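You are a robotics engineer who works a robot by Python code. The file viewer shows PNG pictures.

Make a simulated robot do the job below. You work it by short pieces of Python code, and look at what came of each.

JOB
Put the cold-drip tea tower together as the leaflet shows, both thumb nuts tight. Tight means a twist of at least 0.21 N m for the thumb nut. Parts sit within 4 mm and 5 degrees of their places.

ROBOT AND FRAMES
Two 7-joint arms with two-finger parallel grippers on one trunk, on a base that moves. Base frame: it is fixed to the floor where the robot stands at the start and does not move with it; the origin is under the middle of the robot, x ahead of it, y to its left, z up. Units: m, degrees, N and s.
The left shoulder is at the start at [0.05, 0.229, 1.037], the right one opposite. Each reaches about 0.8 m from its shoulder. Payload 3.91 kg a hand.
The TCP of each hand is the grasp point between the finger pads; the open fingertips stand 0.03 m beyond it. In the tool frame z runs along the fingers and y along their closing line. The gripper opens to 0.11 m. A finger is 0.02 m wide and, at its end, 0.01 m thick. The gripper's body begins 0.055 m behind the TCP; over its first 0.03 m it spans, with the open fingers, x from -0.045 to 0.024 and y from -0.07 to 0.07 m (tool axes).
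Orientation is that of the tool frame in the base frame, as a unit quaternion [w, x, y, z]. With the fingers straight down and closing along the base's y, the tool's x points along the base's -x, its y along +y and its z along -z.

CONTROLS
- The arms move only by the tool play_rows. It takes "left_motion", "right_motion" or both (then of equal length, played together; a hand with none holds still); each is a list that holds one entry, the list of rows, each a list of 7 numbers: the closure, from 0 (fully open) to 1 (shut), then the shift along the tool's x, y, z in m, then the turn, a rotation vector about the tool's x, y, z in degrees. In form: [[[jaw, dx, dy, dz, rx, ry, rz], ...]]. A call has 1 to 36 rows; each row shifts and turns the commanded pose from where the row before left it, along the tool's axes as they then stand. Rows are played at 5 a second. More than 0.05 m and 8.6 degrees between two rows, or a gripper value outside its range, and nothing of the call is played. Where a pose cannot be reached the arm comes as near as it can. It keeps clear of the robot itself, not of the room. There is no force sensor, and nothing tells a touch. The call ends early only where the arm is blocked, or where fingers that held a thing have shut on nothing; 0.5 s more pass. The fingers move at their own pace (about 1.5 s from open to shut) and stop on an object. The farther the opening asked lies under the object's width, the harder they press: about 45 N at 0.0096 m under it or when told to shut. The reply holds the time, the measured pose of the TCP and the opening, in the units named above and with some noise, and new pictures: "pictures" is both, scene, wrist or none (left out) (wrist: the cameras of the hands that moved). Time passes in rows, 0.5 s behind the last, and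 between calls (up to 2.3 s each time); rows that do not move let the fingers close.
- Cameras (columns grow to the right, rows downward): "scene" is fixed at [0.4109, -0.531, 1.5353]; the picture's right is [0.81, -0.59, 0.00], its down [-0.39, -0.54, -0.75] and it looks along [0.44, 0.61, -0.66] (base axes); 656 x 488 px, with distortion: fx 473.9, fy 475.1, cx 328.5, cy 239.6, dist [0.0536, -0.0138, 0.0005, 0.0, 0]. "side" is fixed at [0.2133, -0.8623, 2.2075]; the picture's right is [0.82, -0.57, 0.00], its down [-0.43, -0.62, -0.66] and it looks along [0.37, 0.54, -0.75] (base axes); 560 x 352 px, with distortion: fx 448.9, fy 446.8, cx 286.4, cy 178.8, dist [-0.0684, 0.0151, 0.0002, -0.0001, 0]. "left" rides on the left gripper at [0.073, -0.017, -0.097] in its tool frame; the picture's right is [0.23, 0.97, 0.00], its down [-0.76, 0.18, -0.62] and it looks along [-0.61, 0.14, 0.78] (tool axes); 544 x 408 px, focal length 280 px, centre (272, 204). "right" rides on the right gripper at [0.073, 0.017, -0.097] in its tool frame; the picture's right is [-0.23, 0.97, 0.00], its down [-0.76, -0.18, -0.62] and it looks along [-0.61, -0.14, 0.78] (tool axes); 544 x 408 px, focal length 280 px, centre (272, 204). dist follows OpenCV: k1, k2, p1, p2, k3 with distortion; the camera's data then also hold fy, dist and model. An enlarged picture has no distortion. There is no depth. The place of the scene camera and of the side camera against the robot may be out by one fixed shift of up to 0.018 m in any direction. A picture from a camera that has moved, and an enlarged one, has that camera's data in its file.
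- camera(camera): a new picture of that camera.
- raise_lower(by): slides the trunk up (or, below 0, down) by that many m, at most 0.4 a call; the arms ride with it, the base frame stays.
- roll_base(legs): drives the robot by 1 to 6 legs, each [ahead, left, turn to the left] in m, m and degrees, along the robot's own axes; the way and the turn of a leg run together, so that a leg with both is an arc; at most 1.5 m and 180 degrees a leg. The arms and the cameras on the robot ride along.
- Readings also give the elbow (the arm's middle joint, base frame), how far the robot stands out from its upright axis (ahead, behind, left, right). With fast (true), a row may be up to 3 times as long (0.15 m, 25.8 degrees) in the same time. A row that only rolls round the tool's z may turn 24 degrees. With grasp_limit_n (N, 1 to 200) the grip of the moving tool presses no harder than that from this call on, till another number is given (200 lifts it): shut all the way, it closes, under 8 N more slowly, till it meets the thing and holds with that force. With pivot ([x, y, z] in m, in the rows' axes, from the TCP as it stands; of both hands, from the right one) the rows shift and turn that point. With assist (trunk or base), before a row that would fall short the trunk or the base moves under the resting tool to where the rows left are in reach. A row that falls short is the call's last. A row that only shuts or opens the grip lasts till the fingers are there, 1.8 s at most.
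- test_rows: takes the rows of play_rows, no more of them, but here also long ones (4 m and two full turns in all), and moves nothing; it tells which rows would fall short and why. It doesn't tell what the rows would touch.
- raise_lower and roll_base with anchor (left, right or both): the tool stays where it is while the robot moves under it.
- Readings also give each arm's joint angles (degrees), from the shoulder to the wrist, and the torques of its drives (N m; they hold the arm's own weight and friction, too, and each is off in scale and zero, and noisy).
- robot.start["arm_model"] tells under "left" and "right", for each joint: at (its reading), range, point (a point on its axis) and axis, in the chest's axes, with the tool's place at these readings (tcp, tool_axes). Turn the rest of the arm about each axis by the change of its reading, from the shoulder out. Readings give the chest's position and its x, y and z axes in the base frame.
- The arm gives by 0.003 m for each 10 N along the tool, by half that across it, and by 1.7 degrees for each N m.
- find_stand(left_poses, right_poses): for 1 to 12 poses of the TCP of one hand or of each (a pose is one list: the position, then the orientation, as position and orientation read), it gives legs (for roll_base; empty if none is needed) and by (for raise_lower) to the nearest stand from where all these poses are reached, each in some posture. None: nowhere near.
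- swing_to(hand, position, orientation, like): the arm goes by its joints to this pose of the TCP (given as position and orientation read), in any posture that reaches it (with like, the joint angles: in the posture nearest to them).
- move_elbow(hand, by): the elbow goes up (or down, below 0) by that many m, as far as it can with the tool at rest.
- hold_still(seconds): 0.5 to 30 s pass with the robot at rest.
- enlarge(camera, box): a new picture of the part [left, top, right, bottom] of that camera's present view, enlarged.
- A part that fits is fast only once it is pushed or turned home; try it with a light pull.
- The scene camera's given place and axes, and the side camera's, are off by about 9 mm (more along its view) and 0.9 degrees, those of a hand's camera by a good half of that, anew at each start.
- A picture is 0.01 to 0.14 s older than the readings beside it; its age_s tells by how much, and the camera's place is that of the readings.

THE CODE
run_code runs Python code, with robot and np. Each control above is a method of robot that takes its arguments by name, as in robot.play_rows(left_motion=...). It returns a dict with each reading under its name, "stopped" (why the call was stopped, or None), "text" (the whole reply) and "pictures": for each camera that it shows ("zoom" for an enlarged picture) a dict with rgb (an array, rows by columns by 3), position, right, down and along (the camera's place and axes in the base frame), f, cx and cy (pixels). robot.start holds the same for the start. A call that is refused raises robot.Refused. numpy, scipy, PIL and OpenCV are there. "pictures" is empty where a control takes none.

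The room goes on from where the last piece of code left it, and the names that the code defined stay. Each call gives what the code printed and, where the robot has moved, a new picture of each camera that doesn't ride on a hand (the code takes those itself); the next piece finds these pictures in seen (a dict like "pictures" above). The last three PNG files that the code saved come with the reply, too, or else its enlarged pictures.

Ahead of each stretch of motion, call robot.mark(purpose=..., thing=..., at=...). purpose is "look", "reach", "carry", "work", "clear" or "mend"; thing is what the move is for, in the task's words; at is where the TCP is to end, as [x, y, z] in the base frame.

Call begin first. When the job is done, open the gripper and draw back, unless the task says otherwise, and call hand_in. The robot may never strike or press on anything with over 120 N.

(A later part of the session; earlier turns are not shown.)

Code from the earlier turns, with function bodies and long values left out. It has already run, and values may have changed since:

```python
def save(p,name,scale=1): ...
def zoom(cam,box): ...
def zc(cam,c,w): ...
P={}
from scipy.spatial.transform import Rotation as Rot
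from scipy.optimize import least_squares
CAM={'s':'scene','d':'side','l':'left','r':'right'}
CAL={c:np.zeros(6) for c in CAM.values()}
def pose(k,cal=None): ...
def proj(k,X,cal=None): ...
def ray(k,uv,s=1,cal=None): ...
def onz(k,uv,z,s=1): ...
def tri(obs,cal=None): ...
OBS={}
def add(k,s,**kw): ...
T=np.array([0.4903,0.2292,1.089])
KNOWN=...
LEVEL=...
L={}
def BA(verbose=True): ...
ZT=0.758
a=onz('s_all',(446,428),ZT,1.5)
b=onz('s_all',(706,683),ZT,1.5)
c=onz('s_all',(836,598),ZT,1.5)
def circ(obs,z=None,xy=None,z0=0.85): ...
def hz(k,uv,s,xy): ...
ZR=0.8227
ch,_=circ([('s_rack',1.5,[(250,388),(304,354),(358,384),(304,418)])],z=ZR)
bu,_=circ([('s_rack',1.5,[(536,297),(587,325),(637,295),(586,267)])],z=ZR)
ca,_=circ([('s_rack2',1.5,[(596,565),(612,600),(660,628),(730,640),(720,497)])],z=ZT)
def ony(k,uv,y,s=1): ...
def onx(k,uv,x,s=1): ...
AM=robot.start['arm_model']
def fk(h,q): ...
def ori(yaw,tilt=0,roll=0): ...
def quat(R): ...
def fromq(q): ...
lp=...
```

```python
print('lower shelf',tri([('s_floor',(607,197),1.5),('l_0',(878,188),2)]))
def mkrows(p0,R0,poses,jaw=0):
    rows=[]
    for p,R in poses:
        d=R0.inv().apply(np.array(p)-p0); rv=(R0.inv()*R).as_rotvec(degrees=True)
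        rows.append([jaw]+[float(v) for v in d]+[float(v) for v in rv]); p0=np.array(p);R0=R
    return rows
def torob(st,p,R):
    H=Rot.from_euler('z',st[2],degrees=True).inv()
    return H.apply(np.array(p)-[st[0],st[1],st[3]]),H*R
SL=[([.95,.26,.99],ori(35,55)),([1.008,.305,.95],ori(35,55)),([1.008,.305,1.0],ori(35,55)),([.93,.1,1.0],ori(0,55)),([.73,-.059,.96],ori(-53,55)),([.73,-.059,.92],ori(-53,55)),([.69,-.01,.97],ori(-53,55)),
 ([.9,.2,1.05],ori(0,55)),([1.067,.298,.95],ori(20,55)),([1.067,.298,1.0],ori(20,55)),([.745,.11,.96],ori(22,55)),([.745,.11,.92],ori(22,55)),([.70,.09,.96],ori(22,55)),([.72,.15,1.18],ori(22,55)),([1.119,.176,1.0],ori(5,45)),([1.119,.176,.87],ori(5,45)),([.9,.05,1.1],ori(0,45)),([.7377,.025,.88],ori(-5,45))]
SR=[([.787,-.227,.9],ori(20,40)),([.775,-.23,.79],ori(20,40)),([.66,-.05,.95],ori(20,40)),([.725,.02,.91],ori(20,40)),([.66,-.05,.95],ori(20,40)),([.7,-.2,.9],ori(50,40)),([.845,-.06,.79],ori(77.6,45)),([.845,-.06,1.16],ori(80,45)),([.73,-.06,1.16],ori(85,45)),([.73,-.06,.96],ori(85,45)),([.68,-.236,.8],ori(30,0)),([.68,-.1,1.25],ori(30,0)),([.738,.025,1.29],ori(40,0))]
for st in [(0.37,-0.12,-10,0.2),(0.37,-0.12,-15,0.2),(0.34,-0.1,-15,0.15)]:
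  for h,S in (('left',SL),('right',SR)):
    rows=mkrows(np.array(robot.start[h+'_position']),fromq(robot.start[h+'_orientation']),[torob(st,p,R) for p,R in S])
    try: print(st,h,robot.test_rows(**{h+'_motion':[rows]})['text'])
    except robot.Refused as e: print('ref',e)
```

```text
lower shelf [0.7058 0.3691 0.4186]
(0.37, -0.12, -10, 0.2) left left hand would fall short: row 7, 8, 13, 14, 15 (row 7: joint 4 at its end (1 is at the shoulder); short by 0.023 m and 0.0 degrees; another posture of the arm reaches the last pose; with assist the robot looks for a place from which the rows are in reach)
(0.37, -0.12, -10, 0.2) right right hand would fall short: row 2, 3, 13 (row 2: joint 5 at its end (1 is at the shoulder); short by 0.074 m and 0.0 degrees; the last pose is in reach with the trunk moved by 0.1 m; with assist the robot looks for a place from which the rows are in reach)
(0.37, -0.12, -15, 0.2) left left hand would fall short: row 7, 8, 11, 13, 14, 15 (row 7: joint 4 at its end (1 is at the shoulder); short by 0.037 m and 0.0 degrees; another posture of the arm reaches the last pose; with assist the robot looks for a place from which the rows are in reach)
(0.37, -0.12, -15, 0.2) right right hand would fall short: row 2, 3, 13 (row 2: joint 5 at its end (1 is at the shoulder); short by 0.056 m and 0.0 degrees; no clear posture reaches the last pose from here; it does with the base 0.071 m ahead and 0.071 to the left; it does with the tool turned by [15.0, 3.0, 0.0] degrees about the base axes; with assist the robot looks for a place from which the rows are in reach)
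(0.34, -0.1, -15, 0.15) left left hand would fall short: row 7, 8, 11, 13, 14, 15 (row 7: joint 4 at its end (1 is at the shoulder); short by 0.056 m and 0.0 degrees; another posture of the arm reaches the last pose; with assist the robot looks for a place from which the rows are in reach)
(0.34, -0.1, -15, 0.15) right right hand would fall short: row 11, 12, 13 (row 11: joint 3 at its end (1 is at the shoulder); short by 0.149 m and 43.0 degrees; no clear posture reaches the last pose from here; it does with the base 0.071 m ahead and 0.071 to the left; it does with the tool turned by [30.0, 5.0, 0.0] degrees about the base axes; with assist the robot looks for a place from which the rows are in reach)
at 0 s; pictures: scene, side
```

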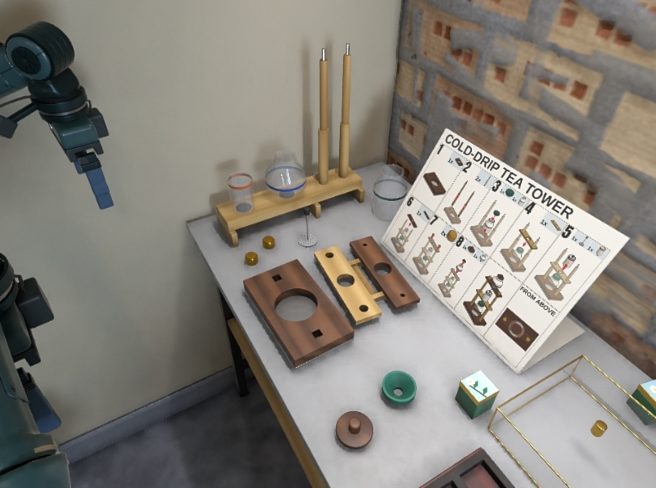

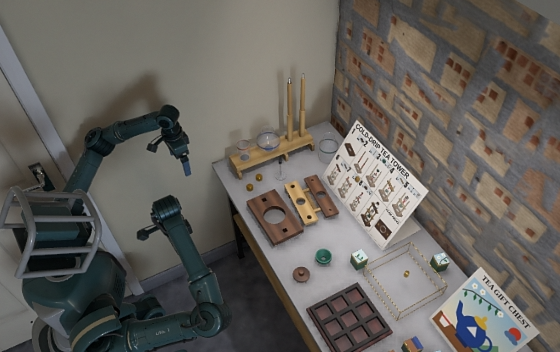

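```python
def rodr(a,th):
    K=np.array([[0,-a[2],a[1]],[a[2],0,-a[0]],[-a[1],a[0],0]]); return np.eye(3)+np.sin(th)*K+(1-np.cos(th))*K@K
AMN={h:dict(p=np.array(AM[h]['point']),a=np.array(AM[h]['axis'])/np.linalg.norm(AM[h]['axis'],axis=1)[:,None],at=np.array(AM[h]['at']),tcp=np.array(AM[h]['tcp']),R=Rot.from_matrix(np.array(AM[h]['tool_axes']).T).as_matrix(),rng=np.array(AM[h]['range'])) for h in AM}
def fk(h,q):
    m=AMN[h]; R=np.eye(3); t=np.zeros(3); pts=[];ax=[]
    for i in range(7):
        p=m['p'][i];a=m['a'][i]; pts.append(R@p+t); ax.append(R@a)
        Ri=rodr(a,np.radians(q[i]-m['at'][i])); t=R@(p-Ri@p)+t; R=R@Ri
    return R@m['tcp']+t, R@m['R'], np.array(pts),np.array(ax)
def jac(h,q):
    p,R,pts,ax=fk(h,q); return np.vstack([np.cross(ax,p-pts).T,ax.T])
def swiv(h,pts):
    S,E,W=pts[1],pts[3],pts[5]; n=(W-S)/np.linalg.norm(W-S)
    ref=np.array([-0.5,0,-0.87]); u=ref-n*(ref@n);u/=np.linalg.norm(u); v=np.cross(n,u)*(1 if h=='left' else -1)
    return np.degrees(np.arctan2((E-S)@v,(E-S)@u))
def ik(h,q,p,R,sw=None,it=30):
    q=np.array(q,float); Rm=R.as_matrix()
    for _ in range(it):
        p0,R0,pts,ax=fk(h,q); J=np.vstack([np.cross(ax,p0-pts).T,ax.T*0.2])
        e=np.concatenate([p-p0,0.2*Rot.from_matrix(Rm@R0.T).as_rotvec()])
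        dq=J.T@np.linalg.solve(J@J.T+1e-5*np.eye(6),e); es=0
        if sw is not None:
            n=np.linalg.svd(J)[2][-1]; s0=swiv(h,pts); g=(swiv(h,fk(h,q+n*0.1)[2])-s0)/0.1; es=sw-s0
            dq+=n*np.clip(np.radians(es/g),-.15,.15)
        dq*=min(1,0.3/np.abs(dq).max()); q+=np.degrees(dq)
        if np.linalg.norm(e)<1e-4 and abs(es)<.3: break
    return q,np.linalg.norm(e)
from scipy.spatial.transform import Slerp
def tow(st,p): return Rot.from_euler('z',st[2],degrees=True).apply(p)+[st[0],st[1],st[3]]
def walld(p): return ((0.4252+0.012)-(p[...,0]-0.7018)*0.1154-p[...,1])*0.9934
def trial(h,st,S,sw):
    q=np.array(AM[h]['at'])
    for p,R in S:
        pc,Rc=torob(st,p,R); p0,R0,_,_=fk(h,q); sl=Slerp([0,1],Rot.concatenate([Rot.from_matrix(R0),Rc]))
        for t in np.linspace(0.2,1,5): q,e=ik(h,q,p0+(pc-p0)*t,sl(t),sw)
        E=tow(st,fk(h,q)[2][3]); m=np.minimum(q-AMN[h]['rng'][:,0],AMN[h]['rng'][:,1]-q)
        print(np.round(p,2),np.round(q).astype(int),'err %.3f'%e,'margin',int(m.min()),'elbow',np.round(E,2),'wall %.2f'%walld(E))
SL=[([1.008,.305,.95],ori(45,50)),([.73,-.059,.92],ori(-43,50)),([.70,-.03,.97],ori(-43,50)),
 ([1.067,.298,.95],ori(20,50)),([.745,.11,.96],ori(22,50)),([.70,.09,.96],ori(22,50)),([1.119,.176,.87],ori(5,40)),([.9,.05,1.1],ori(0,40)),([.7377,.025,1.1],ori(-5,40)),([.7377,.025,.88],ori(-5,40))]
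SR=[([.78,-.285,.88],ori(80,35)),([.785,-.237,.79],ori(80,35)),([.725,.02,.91],ori(20,35)),([.845,-.05,.79],ori(77.6,45)),([.73,-.06,1.16],ori(85,45)),([.73,-.06,.96],ori(85,45))]
for st in [(0.31,-0.09,-18,1.16)]:
    for sw in (40,80):
        print(st,sw,tow(st,[.05,.229,0]),tow(st,[.05,-.229,0]));trial('left',st,SL,sw);trial('right',st,SR,sw)
```

```text
(0.31, -0.09, -18, 1.16) 40 [0.4283 0.1123 1.16  ] [ 0.2868 -0.3232  1.16  ]
[1.01 0.3  0.95] [ 36  52 -20  80  10 -82  65] err 0.000 margin 32 elbow [0.63 0.3  1.01] wall 0.15
[ 0.73 -0.06  0.92] [ -1  36 -19 141  22 -73  19] err 0.000 margin 2 elbow [0.5  0.28 0.9 ] wall 0.18
[ 0.7  -0.03  0.97] [ -2  40 -10 153  31 -82  22] err 0.000 margin -8 elbow [0.5  0.29 0.92] wall 0.17
[1.07 0.3  0.95] [ 42  54 -24  68  27 -59  40] err 0.000 margin 56 elbow [0.64 0.3  1.03] wall 0.14
[0.74 0.11 0.96] [   1   38  -14  148   -8 -114   61] err 0.000 margin -4 elbow [0.51 0.28 0.91] wall 0.18
[0.7  0.09 0.96] [   0   34  -24  154  -20 -121   60] err 0.000 margin -10 elbow [0.5  0.26 0.9 ] wall 0.20
[1.12 0.18 0.87] [ 59  35 -38  38  37 -50  20] err 0.000 margin 36 elbow [0.7  0.2  1.04] wall 0.23
[0.9  0.05 1.1 ] [  54   43  -24  114   37 -112   46] err 0.000 margin 3 elbow [0.68 0.24 1.04] wall 0.19
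[0.74 0.02 1.1 ] [  49   31  -17  145   40 -141   57] err 0.000 margin -25 elbow [0.68 0.19 1.  ] wall 0.25
[0.74 0.02 0.88] [ -4  35 -21 141   2 -93  49] err 0.000 margin 3 elbow [0.48 0.28 0.9 ] wall 0.19
[ 0.78 -0.28  0.88] [  44   14  -36   79 -113   92 -239] err 0.000 margin -67 elbow [ 0.48 -0.46  0.95] wall 0.91
[ 0.78 -0.24  0.79] [  39    8  -40   69 -119   81 -245] err 0.000 margin -73 elbow [ 0.47 -0.42  0.93] wall 0.87
[0.72 0.02 0.91] [  28  -25  -61   89 -182   92 -151] err 0.000 margin -18 elbow [ 0.46 -0.23  0.92] wall 0.69
[ 0.84 -0.05  0.79] [  50  -19  -44   33 -115   61 -250] err 0.000 margin -78 elbow [ 0.54 -0.28  0.98] wall 0.73
[ 0.73 -0.06  1.16] [  65  -19  -28   87 -115  109 -204] err 0.000 margin -31 elbow [ 0.58 -0.3   1.05] wall 0.75
[ 0.73 -0.06  0.96] [  41   -7  -43   91 -120   91 -218] err 0.000 margin -46 elbow [ 0.51 -0.34  0.94] wall 0.79
(0.31, -0.09, -18, 1.16) 80 [0.4283 0.1123 1.16  ] [ 0.2868 -0.3232  1.16  ]
[1.01 0.3  0.95] [ 76  67 -87  80  35 -72  89] err 0.000 margin 42 elbow [0.64 0.34 1.13] wall 0.11
[ 0.73 -0.06  0.92] [ 38  65 -66 141  18 -59  58] err 0.000 margin 2 elbow [0.61 0.34 1.05] wall 0.11
[ 0.7  -0.03  0.97] [ 34  73 -54 153  27 -62  58] err 0.000 margin -8 elbow [0.58 0.37 1.08] wall 0.08
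[1.07 0.3  0.95] [ 79  66 -90  68  46 -45  63] err 0.000 margin 56 elbow [0.65 0.33 1.13] wall 0.11
[0.74 0.11 0.96] [  40   70  -60  148   18 -110  103] err 0.000 margin -4 elbow [0.6  0.36 1.07] wall 0.09
[0.7  0.09 0.96] [  41   62  -68  154   13 -123  107] err 0.000 margin -10 elbow [0.62 0.33 1.04] wall 0.12
[1.12 0.18 0.87] [ 73  41 -85  38  67 -39  31] err 0.000 margin 36 elbow [0.71 0.22 1.09] wall 0.21
[0.9  0.05 1.1 ] [ 99  63 -84 114  62 -86  68] err 0.000 margin 29 elbow [0.66 0.32 1.19] wall 0.12
[0.74 0.02 1.1 ] [  81   62  -56  145   67 -109   84] err 0.000 margin -1 elbow [0.66 0.32 1.15] wall 0.13
[0.74 0.02 0.88] [ 36  63 -68 141  15 -88  87] err 0.000 margin 3 elbow [0.61 0.34 1.04] wall 0.11
[ 0.78 -0.28  0.88] [  66   29  -76   79  -82   67 -236] err 0.000 margin -63 elbow [ 0.49 -0.53  1.05] wall 0.98
[ 0.78 -0.24  0.79] [  59   19  -78   69  -88   59 -240] err 0.000 margin -67 elbow [ 0.51 -0.48  1.01] wall 0.94
[0.72 0.02 0.91] [  56  -16  -81   89 -154   86 -124] err 0.000 margin 7 elbow [ 0.55 -0.3   1.  ] wall 0.75
[ 0.84 -0.05  0.79] [  60  -14  -80   33  -78   49 -249] err 0.000 margin -76 elbow [ 0.56 -0.31  1.01] wall 0.76
[ 0.73 -0.06  1.16] [  82    1  -55   87  -85   81 -199] err 0.000 margin -26 elbow [ 0.58 -0.41  1.13] wall 0.85
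[ 0.73 -0.06  0.96] [  65    8  -72   91  -94   63 -209] err 0.000 margin -37 elbow [ 0.55 -0.43  1.03] wall 0.88
at 0 s; pictures: none, as the robot has not moved
```

```python
def trial(h,st,S,sw,q=None):
    q=np.array(AM[h]['at'] if q is None else q,float)
    for p,R in S:
        pc,Rc=torob(st,p,R); p0,R0,_,_=fk(h,q); sl=Slerp([0,1],Rot.concatenate([Rot.from_matrix(R0),Rc]))
        for t in np.linspace(0.2,1,5): q,e=ik(h,q,p0+(pc-p0)*t,sl(t),sw)
        E=tow(st,fk(h,q)[2][3]); m=np.minimum(q-AMN[h]['rng'][:,0],AMN[h]['rng'][:,1]-q)
        print(np.round(p,2),np.round(q).astype(int),'e%.3f'%e,'m',int(m.min()),np.round(E,2),'w%.2f'%walld(E))
    return q
def G(p,R,zp=0.012): return np.array(p)-R.apply([0,0,zp]),R
st=(0.349,-0.142,-6.6,1.24)
SL=[G([1.008,.305,.95],ori(33,45)),G([.73,-.059,.96],ori(-55,45)),G([.73,-.059,.92],ori(-55,45),0.06),G([.80,.1,1.0],ori(-30,45)),
 G([1.067,.298,.95],ori(33,45)),G([.745,.11,.96],ori(-55,45)),G([.745,.11,.92],ori(-55,45),0.06),G([1.119,.176,.872],ori(10,60)),G([.86,.02,1.1],ori(-10,60)),G([.7377,.025,.92],ori(-10,60))]
SR=[([.81,-.26,.87],ori(95,35)),([.785,-.237,.79],ori(80,35)),([.725,.02,.91],ori(20,35)),([.845,-.05,.79],ori(77.6,45)),([.73,-.06,1.16],ori(85,45)),([.73,-.06,.96],ori(85,45))]
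print(swiv('left',fk('left',AM['left']['at'])[2]),swiv('right',fk('right',AM['right']['at'])[2]))
for sw in (40,80):
    trial('left',st,SL,sw);trial('right',st,SR,sw,[66,29,-76,79,98,-67,-56])
rows=mkrows(np.array(robot.start['left_position']),fromq(robot.start['left_orientation']),[torob(st[:3]+(st[3]-1.0374,),p,R) for p,R in SL])
print(robot.test_rows(left_motion=[rows])['text'])
```

```text
84.50669423098408 109.93083729289799
[1.   0.3  0.96] [ 35  45 -23  75  17 -66  50] e0.000 m 48 [0.59 0.27 1.06] w0.17
[ 0.73 -0.05  0.97] [ -2  36 -18 137  43 -71  -6] e0.000 m 7 [0.45 0.26 0.99] w0.21
[ 0.71 -0.02  0.96] [-12  39 -10 139  46 -68 -11] e0.000 m 4 [0.42 0.27 1.  ] w0.20
[0.79 0.1  1.01] [-10  48   9 132  52 -68   4] e0.000 m 11 [0.43 0.31 1.03] w0.15
[1.06 0.29 0.96] [ 50  38 -33  55  17 -59  47] e0.000 m 52 [0.65 0.24 1.09] w0.20
[0.74 0.12 0.97] [-24  46  20 126  78 -67 -37] e0.000 m 17 [0.38 0.32 1.04] w0.16
[0.72 0.14 0.96] [-32  45  28 126  82 -67 -44] e0.000 m 18 [0.35 0.31 1.05] w0.16
[1.11 0.17 0.88] [ 47  24 -36  38   2 -23  47] e0.000 m 36 [0.66 0.17 1.06] w0.27
[0.85 0.02 1.11] [ 22  36 -19 136  16 -85  35] e0.000 m 8 [0.56 0.24 1.01] w0.21
[0.73 0.03 0.93] [-26  36 -21 137 -21 -51  49] e0.000 m 7 [0.35 0.27 1.  ] w0.21
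[ 0.81 -0.26  0.87] [ 34  18 -36  79  66 -86 -70] e0.000 m 28 [ 0.54 -0.48  1.  ] w0.93
[ 0.78 -0.24  0.79] [ 23  17 -39  80  57 -69 -60] e0.000 m 40 [ 0.49 -0.47  0.97] w0.92
[0.72 0.02 0.91] [ 22 -18 -66  87 -10 -86  42] e0.000 m 4 [ 0.5  -0.28  0.97] w0.73
[ 0.84 -0.05  0.79] [ 37  -9 -48  45  61 -50 -63] e0.000 m 14 [ 0.57 -0.34  1.  ] w0.78
[ 0.73 -0.06  1.16] [  49  -10  -36  107   58 -104  -14] e0.000 m 11 [ 0.62 -0.34  1.05] w0.78
[ 0.73 -0.06  0.96] [ 28   3 -47 102  50 -80 -33] e0.000 m 25 [ 0.53 -0.39  0.97] w0.85
[1.   0.3  0.96] [ 65  60 -80  75  36 -55  75] e0.000 m 59 [0.61 0.32 1.17] w0.13
[ 0.73 -0.05  0.97] [ 36  65 -66 137  39 -46  27] e0.000 m 7 [0.55 0.34 1.13] w0.11
[ 0.71 -0.02  0.96] [ 22  71 -55 139  39 -41  23] e0.000 m 4 [0.51 0.36 1.14] w0.10
[0.79 0.1  1.01] [-12  84  -7 132  50 -39  32] e0.000 m 11 [0.47 0.38 1.2 ] w0.08
[1.06 0.29 0.96] [ 70  48 -83  55  42 -50  67] e0.000 m 52 [0.66 0.27 1.17] w0.17
[0.74 0.12 0.97] [ 122  101 -148  126   92  -31  -33] e0.000 m -1 [0.43 0.39 1.2 ] w0.08
[0.72 0.14 0.96] [ 106  105 -134  126  101  -31  -45] e0.000 m 12 [0.4  0.39 1.21] w0.08
[1.11 0.17 0.88] [ 59  31 -79  38   8 -22  81] e0.000 m 36 [0.68 0.19 1.1 ] w0.25
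[0.85 0.02 1.11] [ 60  64 -67 136  23 -72  71] e0.000 m 8 [0.59 0.33 1.17] w0.12
[0.73 0.03 0.93] [ 14  63 -70 137 -29 -67  89] e0.000 m 7 [0.5  0.34 1.09] w0.12
[ 0.81 -0.26  0.87] [ 57  31 -78  79  95 -61 -66] e0.000 m 53 [ 0.59 -0.55  1.09] w0.99
[ 0.78 -0.24  0.79] [ 46  30 -80  80  81 -45 -49] e0.000 m 52 [ 0.56 -0.54  1.05] w0.98
[0.72 0.02 0.91] [ 49 -12 -89  87  16 -84  69] e0.000 m 10 [ 0.61 -0.32  1.04] w0.76
[ 0.84 -0.05  0.79] [ 50  -3 -84  45  95 -35 -58] e0.000 m 20 [ 0.61 -0.37  1.04] w0.81
[ 0.73 -0.06  1.16] [ 72  12 -61 107  81 -73  -3] e0.000 m 34 [ 0.66 -0.45  1.16] w0.89
[ 0.73 -0.06  0.96] [ 55  17 -79 102  68 -53 -15] e0.000 m 39 [ 0.61 -0.47  1.07] w0.92
every row is in reach
at 0 s; pictures: scene, side
```

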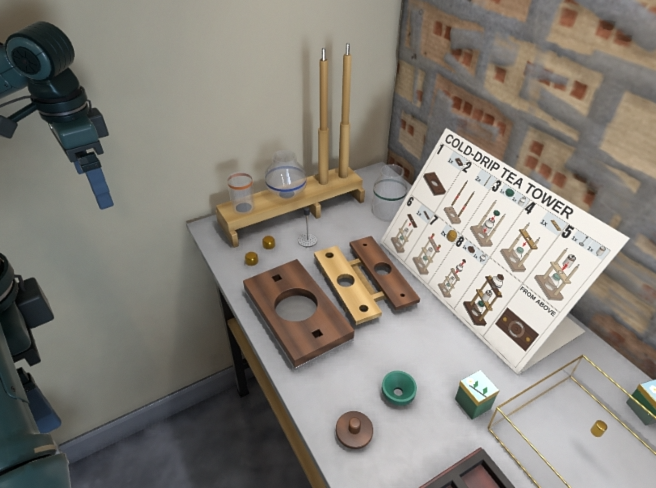

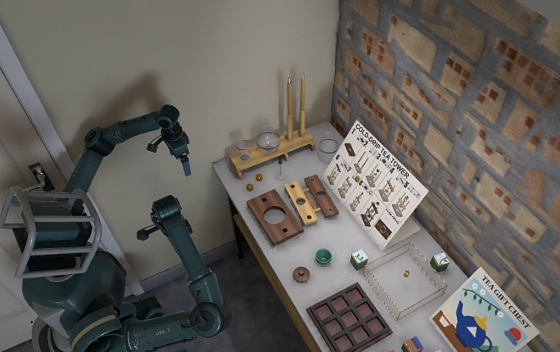

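```python
S=dict(robot.start)
def upd(r,show=True,h=None):
    S.update({k:v for k,v in r.items() if k not in('pictures','text')})
    if r.get('stopped'): print('STOPPED',r['stopped'])
    if show: print(r['text'])
    return r
robot.mark(purpose='reach',thing='posts of the tea tower',at=[0.862,0.029,1.089])
r=upd(robot.roll_base(legs=[[0.3566,-0.1217,-6.6]]))
P['l_1']=robot.camera(camera='left')['pictures']['left'];P['r_1']=robot.camera(camera='right')['pictures']['right']
save(P['l_1'],'a.png',1.5);save(P['r_1'],'b.png',1.5)
```

```text
time: 2.6
left_position: [0.8629, 0.0334, 1.0876]
left_orientation: [0.0, 0.055, 0.999, 0.001]
left_finger_gap: 0.11
left_joint angles: [114.5, 37.6, -83.1, 77.0, 105.3, -115.2, 44.1]
left_joint torques: [12.53, -1.57, 5.3, 0.17, -0.27, 0.23, -0.31]
left_elbow: [0.6758, 0.2289, 1.1465]
right_position: [0.6715, -0.2824, 1.09]
right_orientation: [0.0, 0.054, 0.999, 0.0]
right_finger_gap: 0.11
right_joint angles: [111.0, 30.8, -66.6, 107.1, -60.0, 115.2, -93.0]
right_joint torques: [10.33, -0.95, 4.81, -2.62, 0.03, -0.08, -0.08]
right_elbow: [0.6133, -0.5429, 1.1439]
trunk travel left (down, up): [-0.257, 0.246]
robot x, y, heading: [0.3491, -0.1435, -6.1]
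stands out: [0.539, 0.295, 0.468, 0.439]
chest position: [0.3507, -0.1402, 1.037]
chest axes: [[0.9942, -0.1078, -0.0001], [0.1078, 0.9942, 0.0002], [0.0, -0.0002, 1.0]]
at 3 s; pictures: scene, side, a.png, b.png
```

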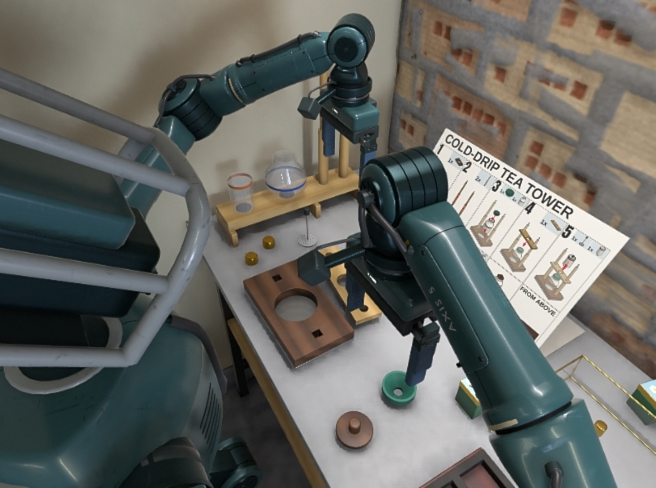

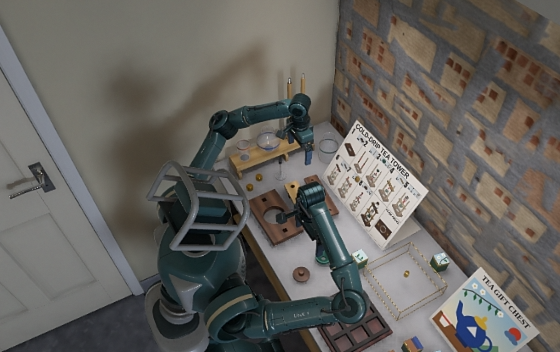

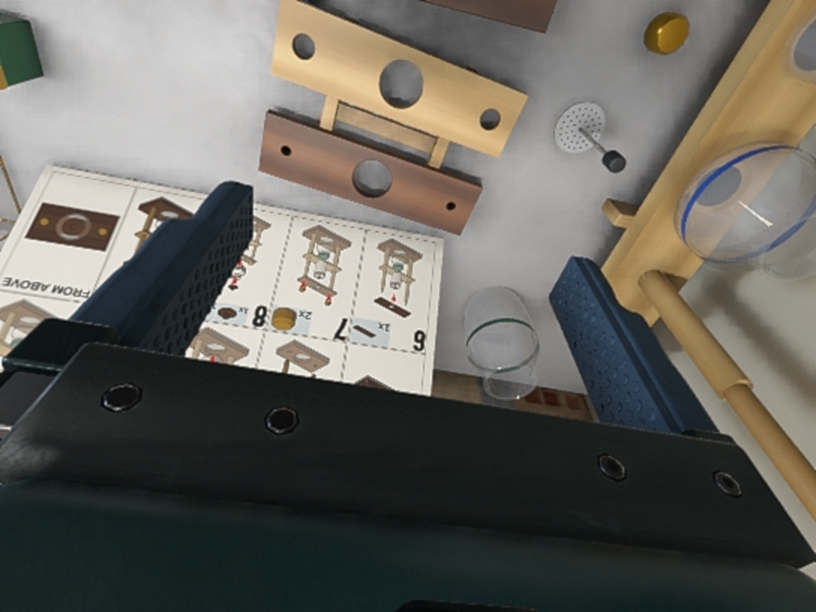

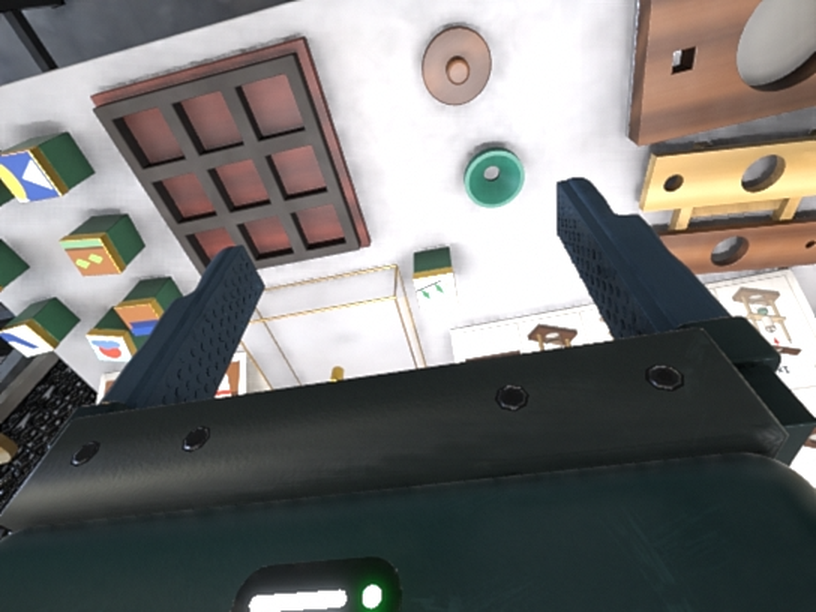

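```python
def Z(k,box,s=2):
    P[k]=zoom(CAM[k[0]],box); save(P[k],k+'.png',1.5 if k[0]=='s' else s); return P[k]
Z('l_1a',[165,0,425,170]);Z('l_1b',[290,80,544,280]);Z('r_1a',[270,0,544,190])
for k in ['l_1','l_1a','l_1b','r_1','r_1a']: print(k,P[k]['position'],P[k]['right'],P[k]['along'])
```

```text
l_1 [0.7888 0.0243 1.1862] [-0.1219  0.9925 -0.0005] [ 0.6189  0.0757 -0.7819]
l_1a [0.7888 0.0243 1.1862] [-0.1219  0.9925 -0.0005] [ 0.6189  0.0757 -0.7819]
l_1b [0.7888 0.0243 1.1862] [-0.1219  0.9925 -0.0005] [ 0.6189  0.0757 -0.7819]
r_1 [ 0.6027 -0.256   1.1868] [0.3308 0.9437 0.0005] [ 0.5892 -0.2061 -0.7812]
r_1a [ 0.6027 -0.256   1.1868] [0.3308 0.9437 0.0005] [ 0.5892 -0.2061 -0.7812]
at 3 s; pictures: l_1a.png, l_1b.png, r_1a.png
```

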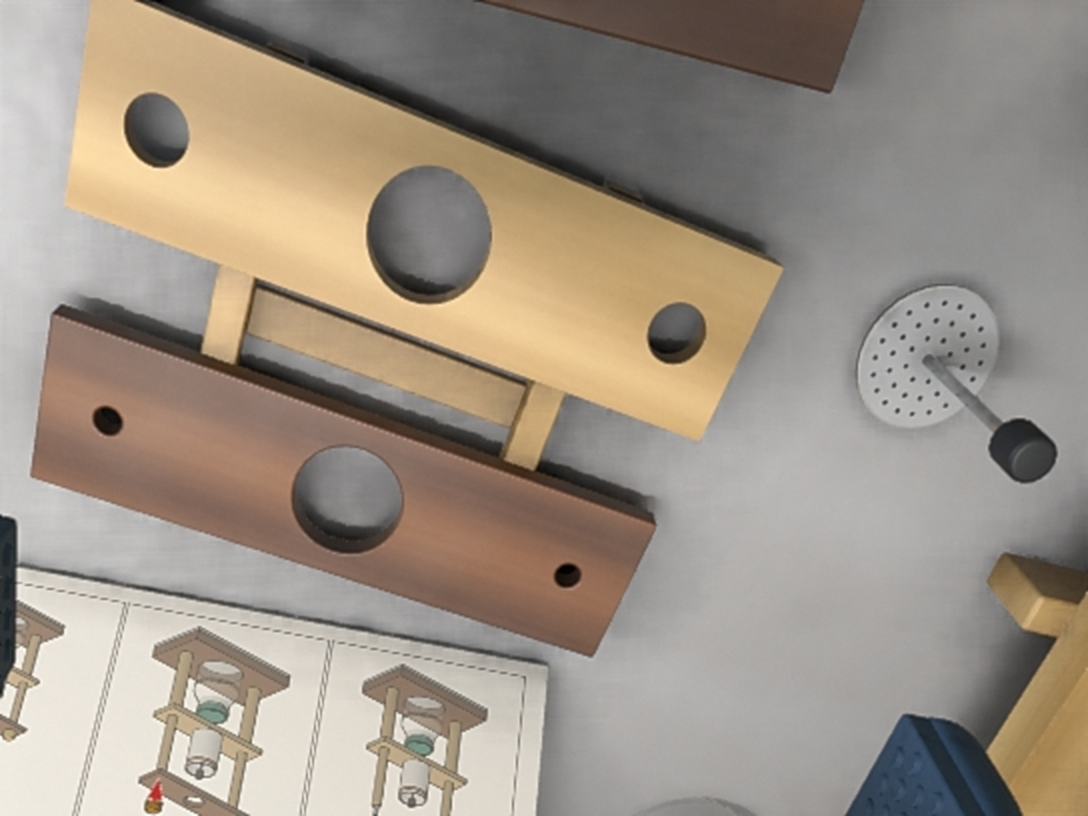

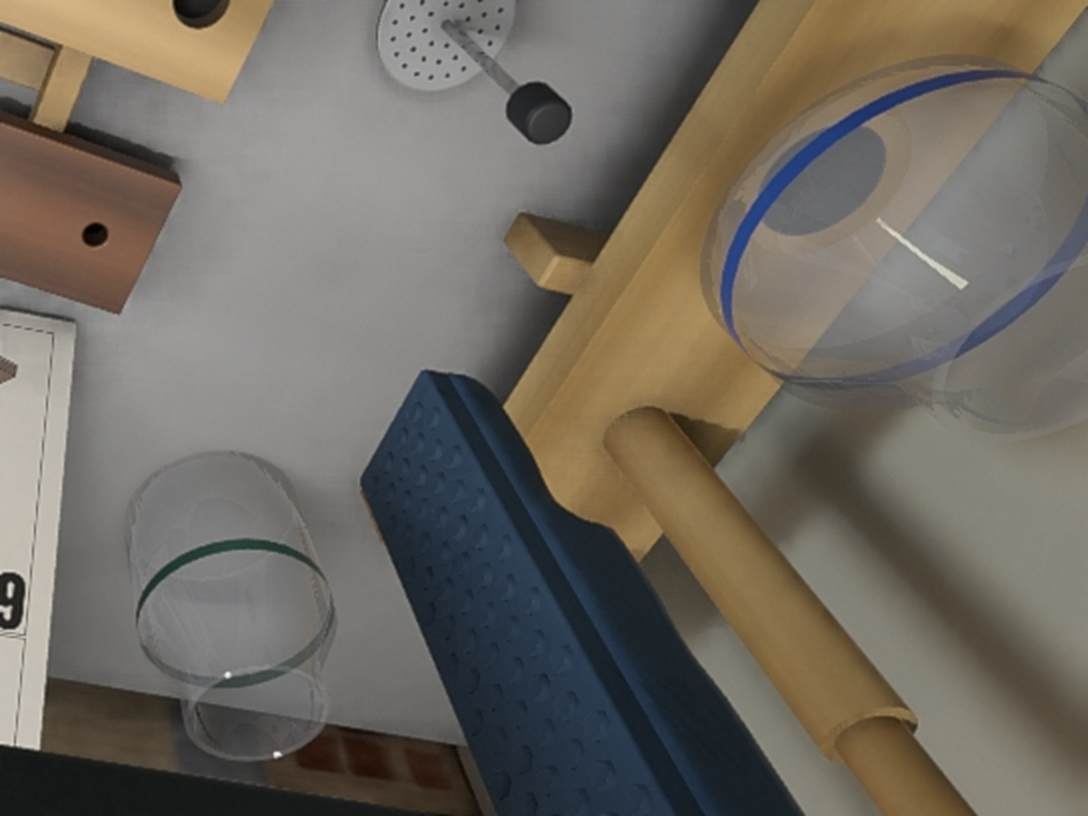

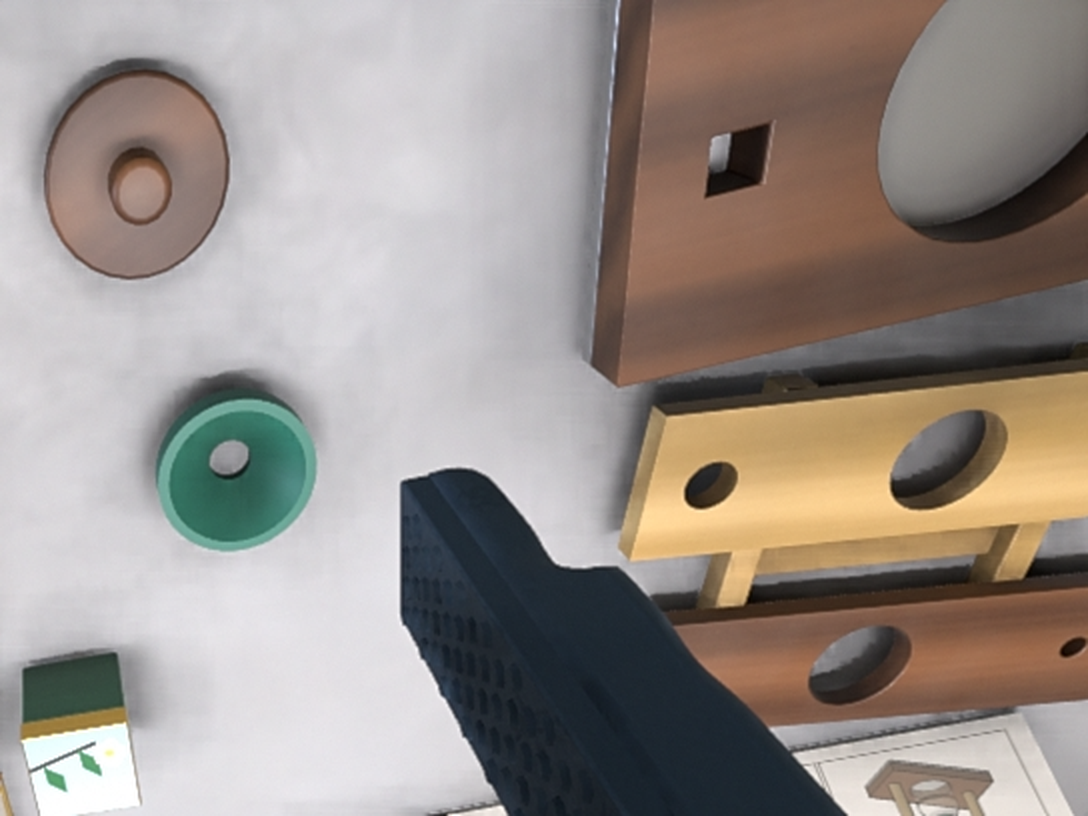

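```python
add('l_1a',2,bB=(831,92),mA=(782,268),mB=(699,440),mC=(65,206),m1=(677,333),m2=(157,130),tD=(53,313),tC=(31,476),tA=(656,524),tB=(593,657),t1=(567.5,575.5),t2=(108,420.5),filb=(928,359),filt=(1032,459),mc=(429,234.5),tc=(347.5,499))
add('s_plates',1.5,mc=(323,358),tc=(603,268))
add('r_1a',2,bC=(619,386),h2D=(711,137),h2A=(775,120),h2B=(766,183),h2C=(705,198),mD=(667,416),mC=(630,561),m2=(711.5,485),lidt=(142,192),t1=(1073,647))
OFF={}
def skey(k): return (k[0],)+tuple(np.round(P[k]['position'],4))
def nomcam(h):
    sg=-1 if h=='left' else 1; a=np.radians(13.05)*sg; b=np.radians(38.6)
    rad=np.array([np.cos(a),np.sin(a),0]); al=-rad*np.sin(b)+[0,0,np.cos(b)]; ri=np.array([-np.sin(a),np.cos(a),0])
    return rad*0.075+[0,0,-0.097],np.array([ri,np.cross(al,ri),al]).T
def rv2m(v):
    n=np.linalg.norm(v); return rodr(v/n,n) if n>1e-12 else np.eye(3)
def pose(k,cal=None,off=None,tool=False):
    p=P[k]; c=(cal or CAL)[CAM[k[0]]]
    if tool: pos,R=nomcam(CAM[k[0]])
    else:
        if '_R' not in p:
            R=np.array([p['right'],p['down'],p['along']]).T; u,s,vt=np.linalg.svd(R); p['_R']=u@vt
        R=p['_R']; pos=np.array(p['position']); c=c+(OFF if off is None else off).get(skey(k),0)
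    return pos+R@c[:3], R@rv2m(c[3:6])
TOOLOBS=[]
for k,sg,uvs in [('l_f1',-1,[(778,85),(780,297)]),('l_f2',1,[(248,62),(154,230)])]:
    for dx,uv in zip((0.0097,-0.0097),uvs): TOOLOBS.append((k,uv,2,np.array([dx,sg*0.055,0.03]),0.0004))
KNOWN=KNOWN[4:]
VERT=[('filb','filt')]
def BA(show=None):
    names=[n for n,o in OBS.items() if len(o)>1]; cams=list(CAL)
    sk=sorted({skey(k) for n in names for k,_,_ in OBS[n] if k[0] in 'lr'}); n0=24+6*len(sk)
    x0=np.concatenate([CAL[c] for c in cams]+[OFF.get(s,np.zeros(6)) for s in sk]+[L[n] if n in L else tri(OBS[n]) for n in names])
    byk={}
    for i,n in enumerate(names):
        for k,uv,s in OBS[n]: byk.setdefault(k,[[],[]]); byk[k][0].append(i); byk[k][1].append(np.array(uv)/s)
    def un(x): return {c:x[6*i:6*i+6] for i,c in enumerate(cams)},{s:x[24+6*i:30+6*i] for i,s in enumerate(sk)},x[n0:].reshape(-1,3)
    def res(x):
        cal,off,X=un(x); r=[]
        def pj(k,Xw,tool=False):
            c,R=pose(k,cal,off,tool);q=(np.atleast_2d(Xw)-c)@R;p=P[k];return np.array([p['cx'],p['cy']])+p['f']*q[:,:2]/q[:,2:],q[:,2:]
        for k,(ii,uv) in byk.items(): r.append(((pj(k,X[ii])[0]-uv)/0.6).ravel())
        for lst,tl in((KNOWN,False),(TOOLOBS,True)):
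            for k,uv,s,Xk,sg in lst:
                u,z=pj(k,Xk,tl); r.append(((u-np.array(uv)/s)*z/P[k]['f']/sg).ravel())
        for g in LEVEL:
            zs=np.array([X[names.index(n)][2] for n in g if n in names]); r.append((zs-zs.mean())/0.0002)
        for a,b in VERT: r.append((X[names.index(a)]-X[names.index(b)])[:2]/0.0003)
        for c in cams: r+=[cal[c][:3]/(0.012 if c[0]=='s' else 0.004),cal[c][3:]/np.radians(0.8 if c[0]=='s' else 0.45)]
        for s in sk: r+=[off[s][:3]/0.0005,off[s][3:]/np.radians(0.07)]
        return np.concatenate(r)
    s=least_squares(res,x0,loss='soft_l1',f_scale=2,x_scale=0.001,max_nfev=12)
    cal,off,X=un(s.x); CAL.update(cal); OFF.update(off); L.update(dict(zip(names,X)))
    sd=np.sqrt(np.diag(np.linalg.inv(s.jac.T@s.jac))); print('rms',np.sqrt(np.mean(s.fun**2)))
    for i,c in enumerate(cams): print(c,np.round(CAL[c][:3]*1000,1),np.round(np.degrees(CAL[c][3:]),2),'sd',np.round(sd[6*i:6*i+3]*1000,1),np.round(np.degrees(sd[6*i+3:6*i+6]),2))
    for i,n in enumerate(names):
        e=[float(np.round(np.linalg.norm(proj(k,X[i])-np.array(uv)/s_),1)) for k,uv,s_ in OBS[n]]
        if show is None or n in show or max(e)>1.8: print(n,X[i],np.round(sd[n0+3*i:n0+3+3*i]*1000,1),e)
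BA(['bA','bB','bC','bD','m1','m2','t1','t2','p1t','p2t','rD','rC','filt','lidt'])
Z('r_f1',[60,150,220,270]);Z('r_f2',[340,105,500,225]);Z('r_1b',[120,140,330,280])
```

```text
rms 0.5939381381662824
scene [-3.9  3.2 19.4] [ 0.11  0.39 -0.18] sd [2.2 1.7 1.8] [0.1  0.13 0.09]
side [-3.3 -0.9 -2.9] [-0.44 -0.56  0.51] sd [4.3 3.8 3.5] [0.13 0.14 0.1 ]
left [-1.6 -0.3 -1.4] [-0.17 -0.15 -0.28] sd [0.4 0.4 0.5] [0.14 0.14 0.1 ]
right [ 1.2  0.2 -3.6] [-0.45  0.16 -0.41] sd [1.6 2.  1.7] [0.21 0.16 0.16]
bA [0.6838 0.1442 0.7925] [0.8 0.8 1.1] [0.0, 0.4, 1.2, 0.6]
bB [0.8122 0.1331 0.7923] [1.  0.9 1.1] [0.9, 0.3, 0.1, 0.9, 0.2]
bC [ 0.7926 -0.0948  0.7925] [1.1 1.  1.1] [0.7, 0.1, 1.1, 0.3, 0.5]
bD [ 0.6647 -0.0837  0.7923] [0.9 0.9 1.1] [0.5, 0.2, 0.8, 0.4, 0.2]
m1 [0.8827 0.1073 0.7842] [1.1 0.9 1.2] [0.1, 0.1, 0.3, 0.3, 0.2]
m2 [ 0.8466 -0.0585  0.7842] [1.1 1.  1.2] [0.3, 0.7, 0.2, 0.4]
t1 [0.9708 0.0881 0.7839] [1.3 1.  1.2] [0.1, 0.3, 0.2, 0.4]
t2 [ 0.9345 -0.0777  0.7839] [1.3 1.1 1.2] [0.2, 0.2, 0.4]
rD [0.7315 0.2962 0.8228] [1.  1.1 1.2] [0.4, 0.3, 0.1]
filt [0.8855 0.1998 0.8581] [1.1 1.1 1.2] [0.1, 0.3, 0.5]
rC [1.0969 0.2547 0.8228] [1.9 1.6 1.2] [0.4, 0.3]
p1t [1.0085 0.3049 1.1582] [1.6 1.8 1.1] [0.1, 0.3]
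p2t [1.0676 0.2979 1.1582] [1.8 1.9 1.1] [0.1, 0.3]
lidt [ 0.68   -0.2375  0.7899] [1.1 1.2 1.7] [0.5, 0.2, 0.3]
at 3 s; pictures: r_f1.png, r_f2.png, r_1b.png
```

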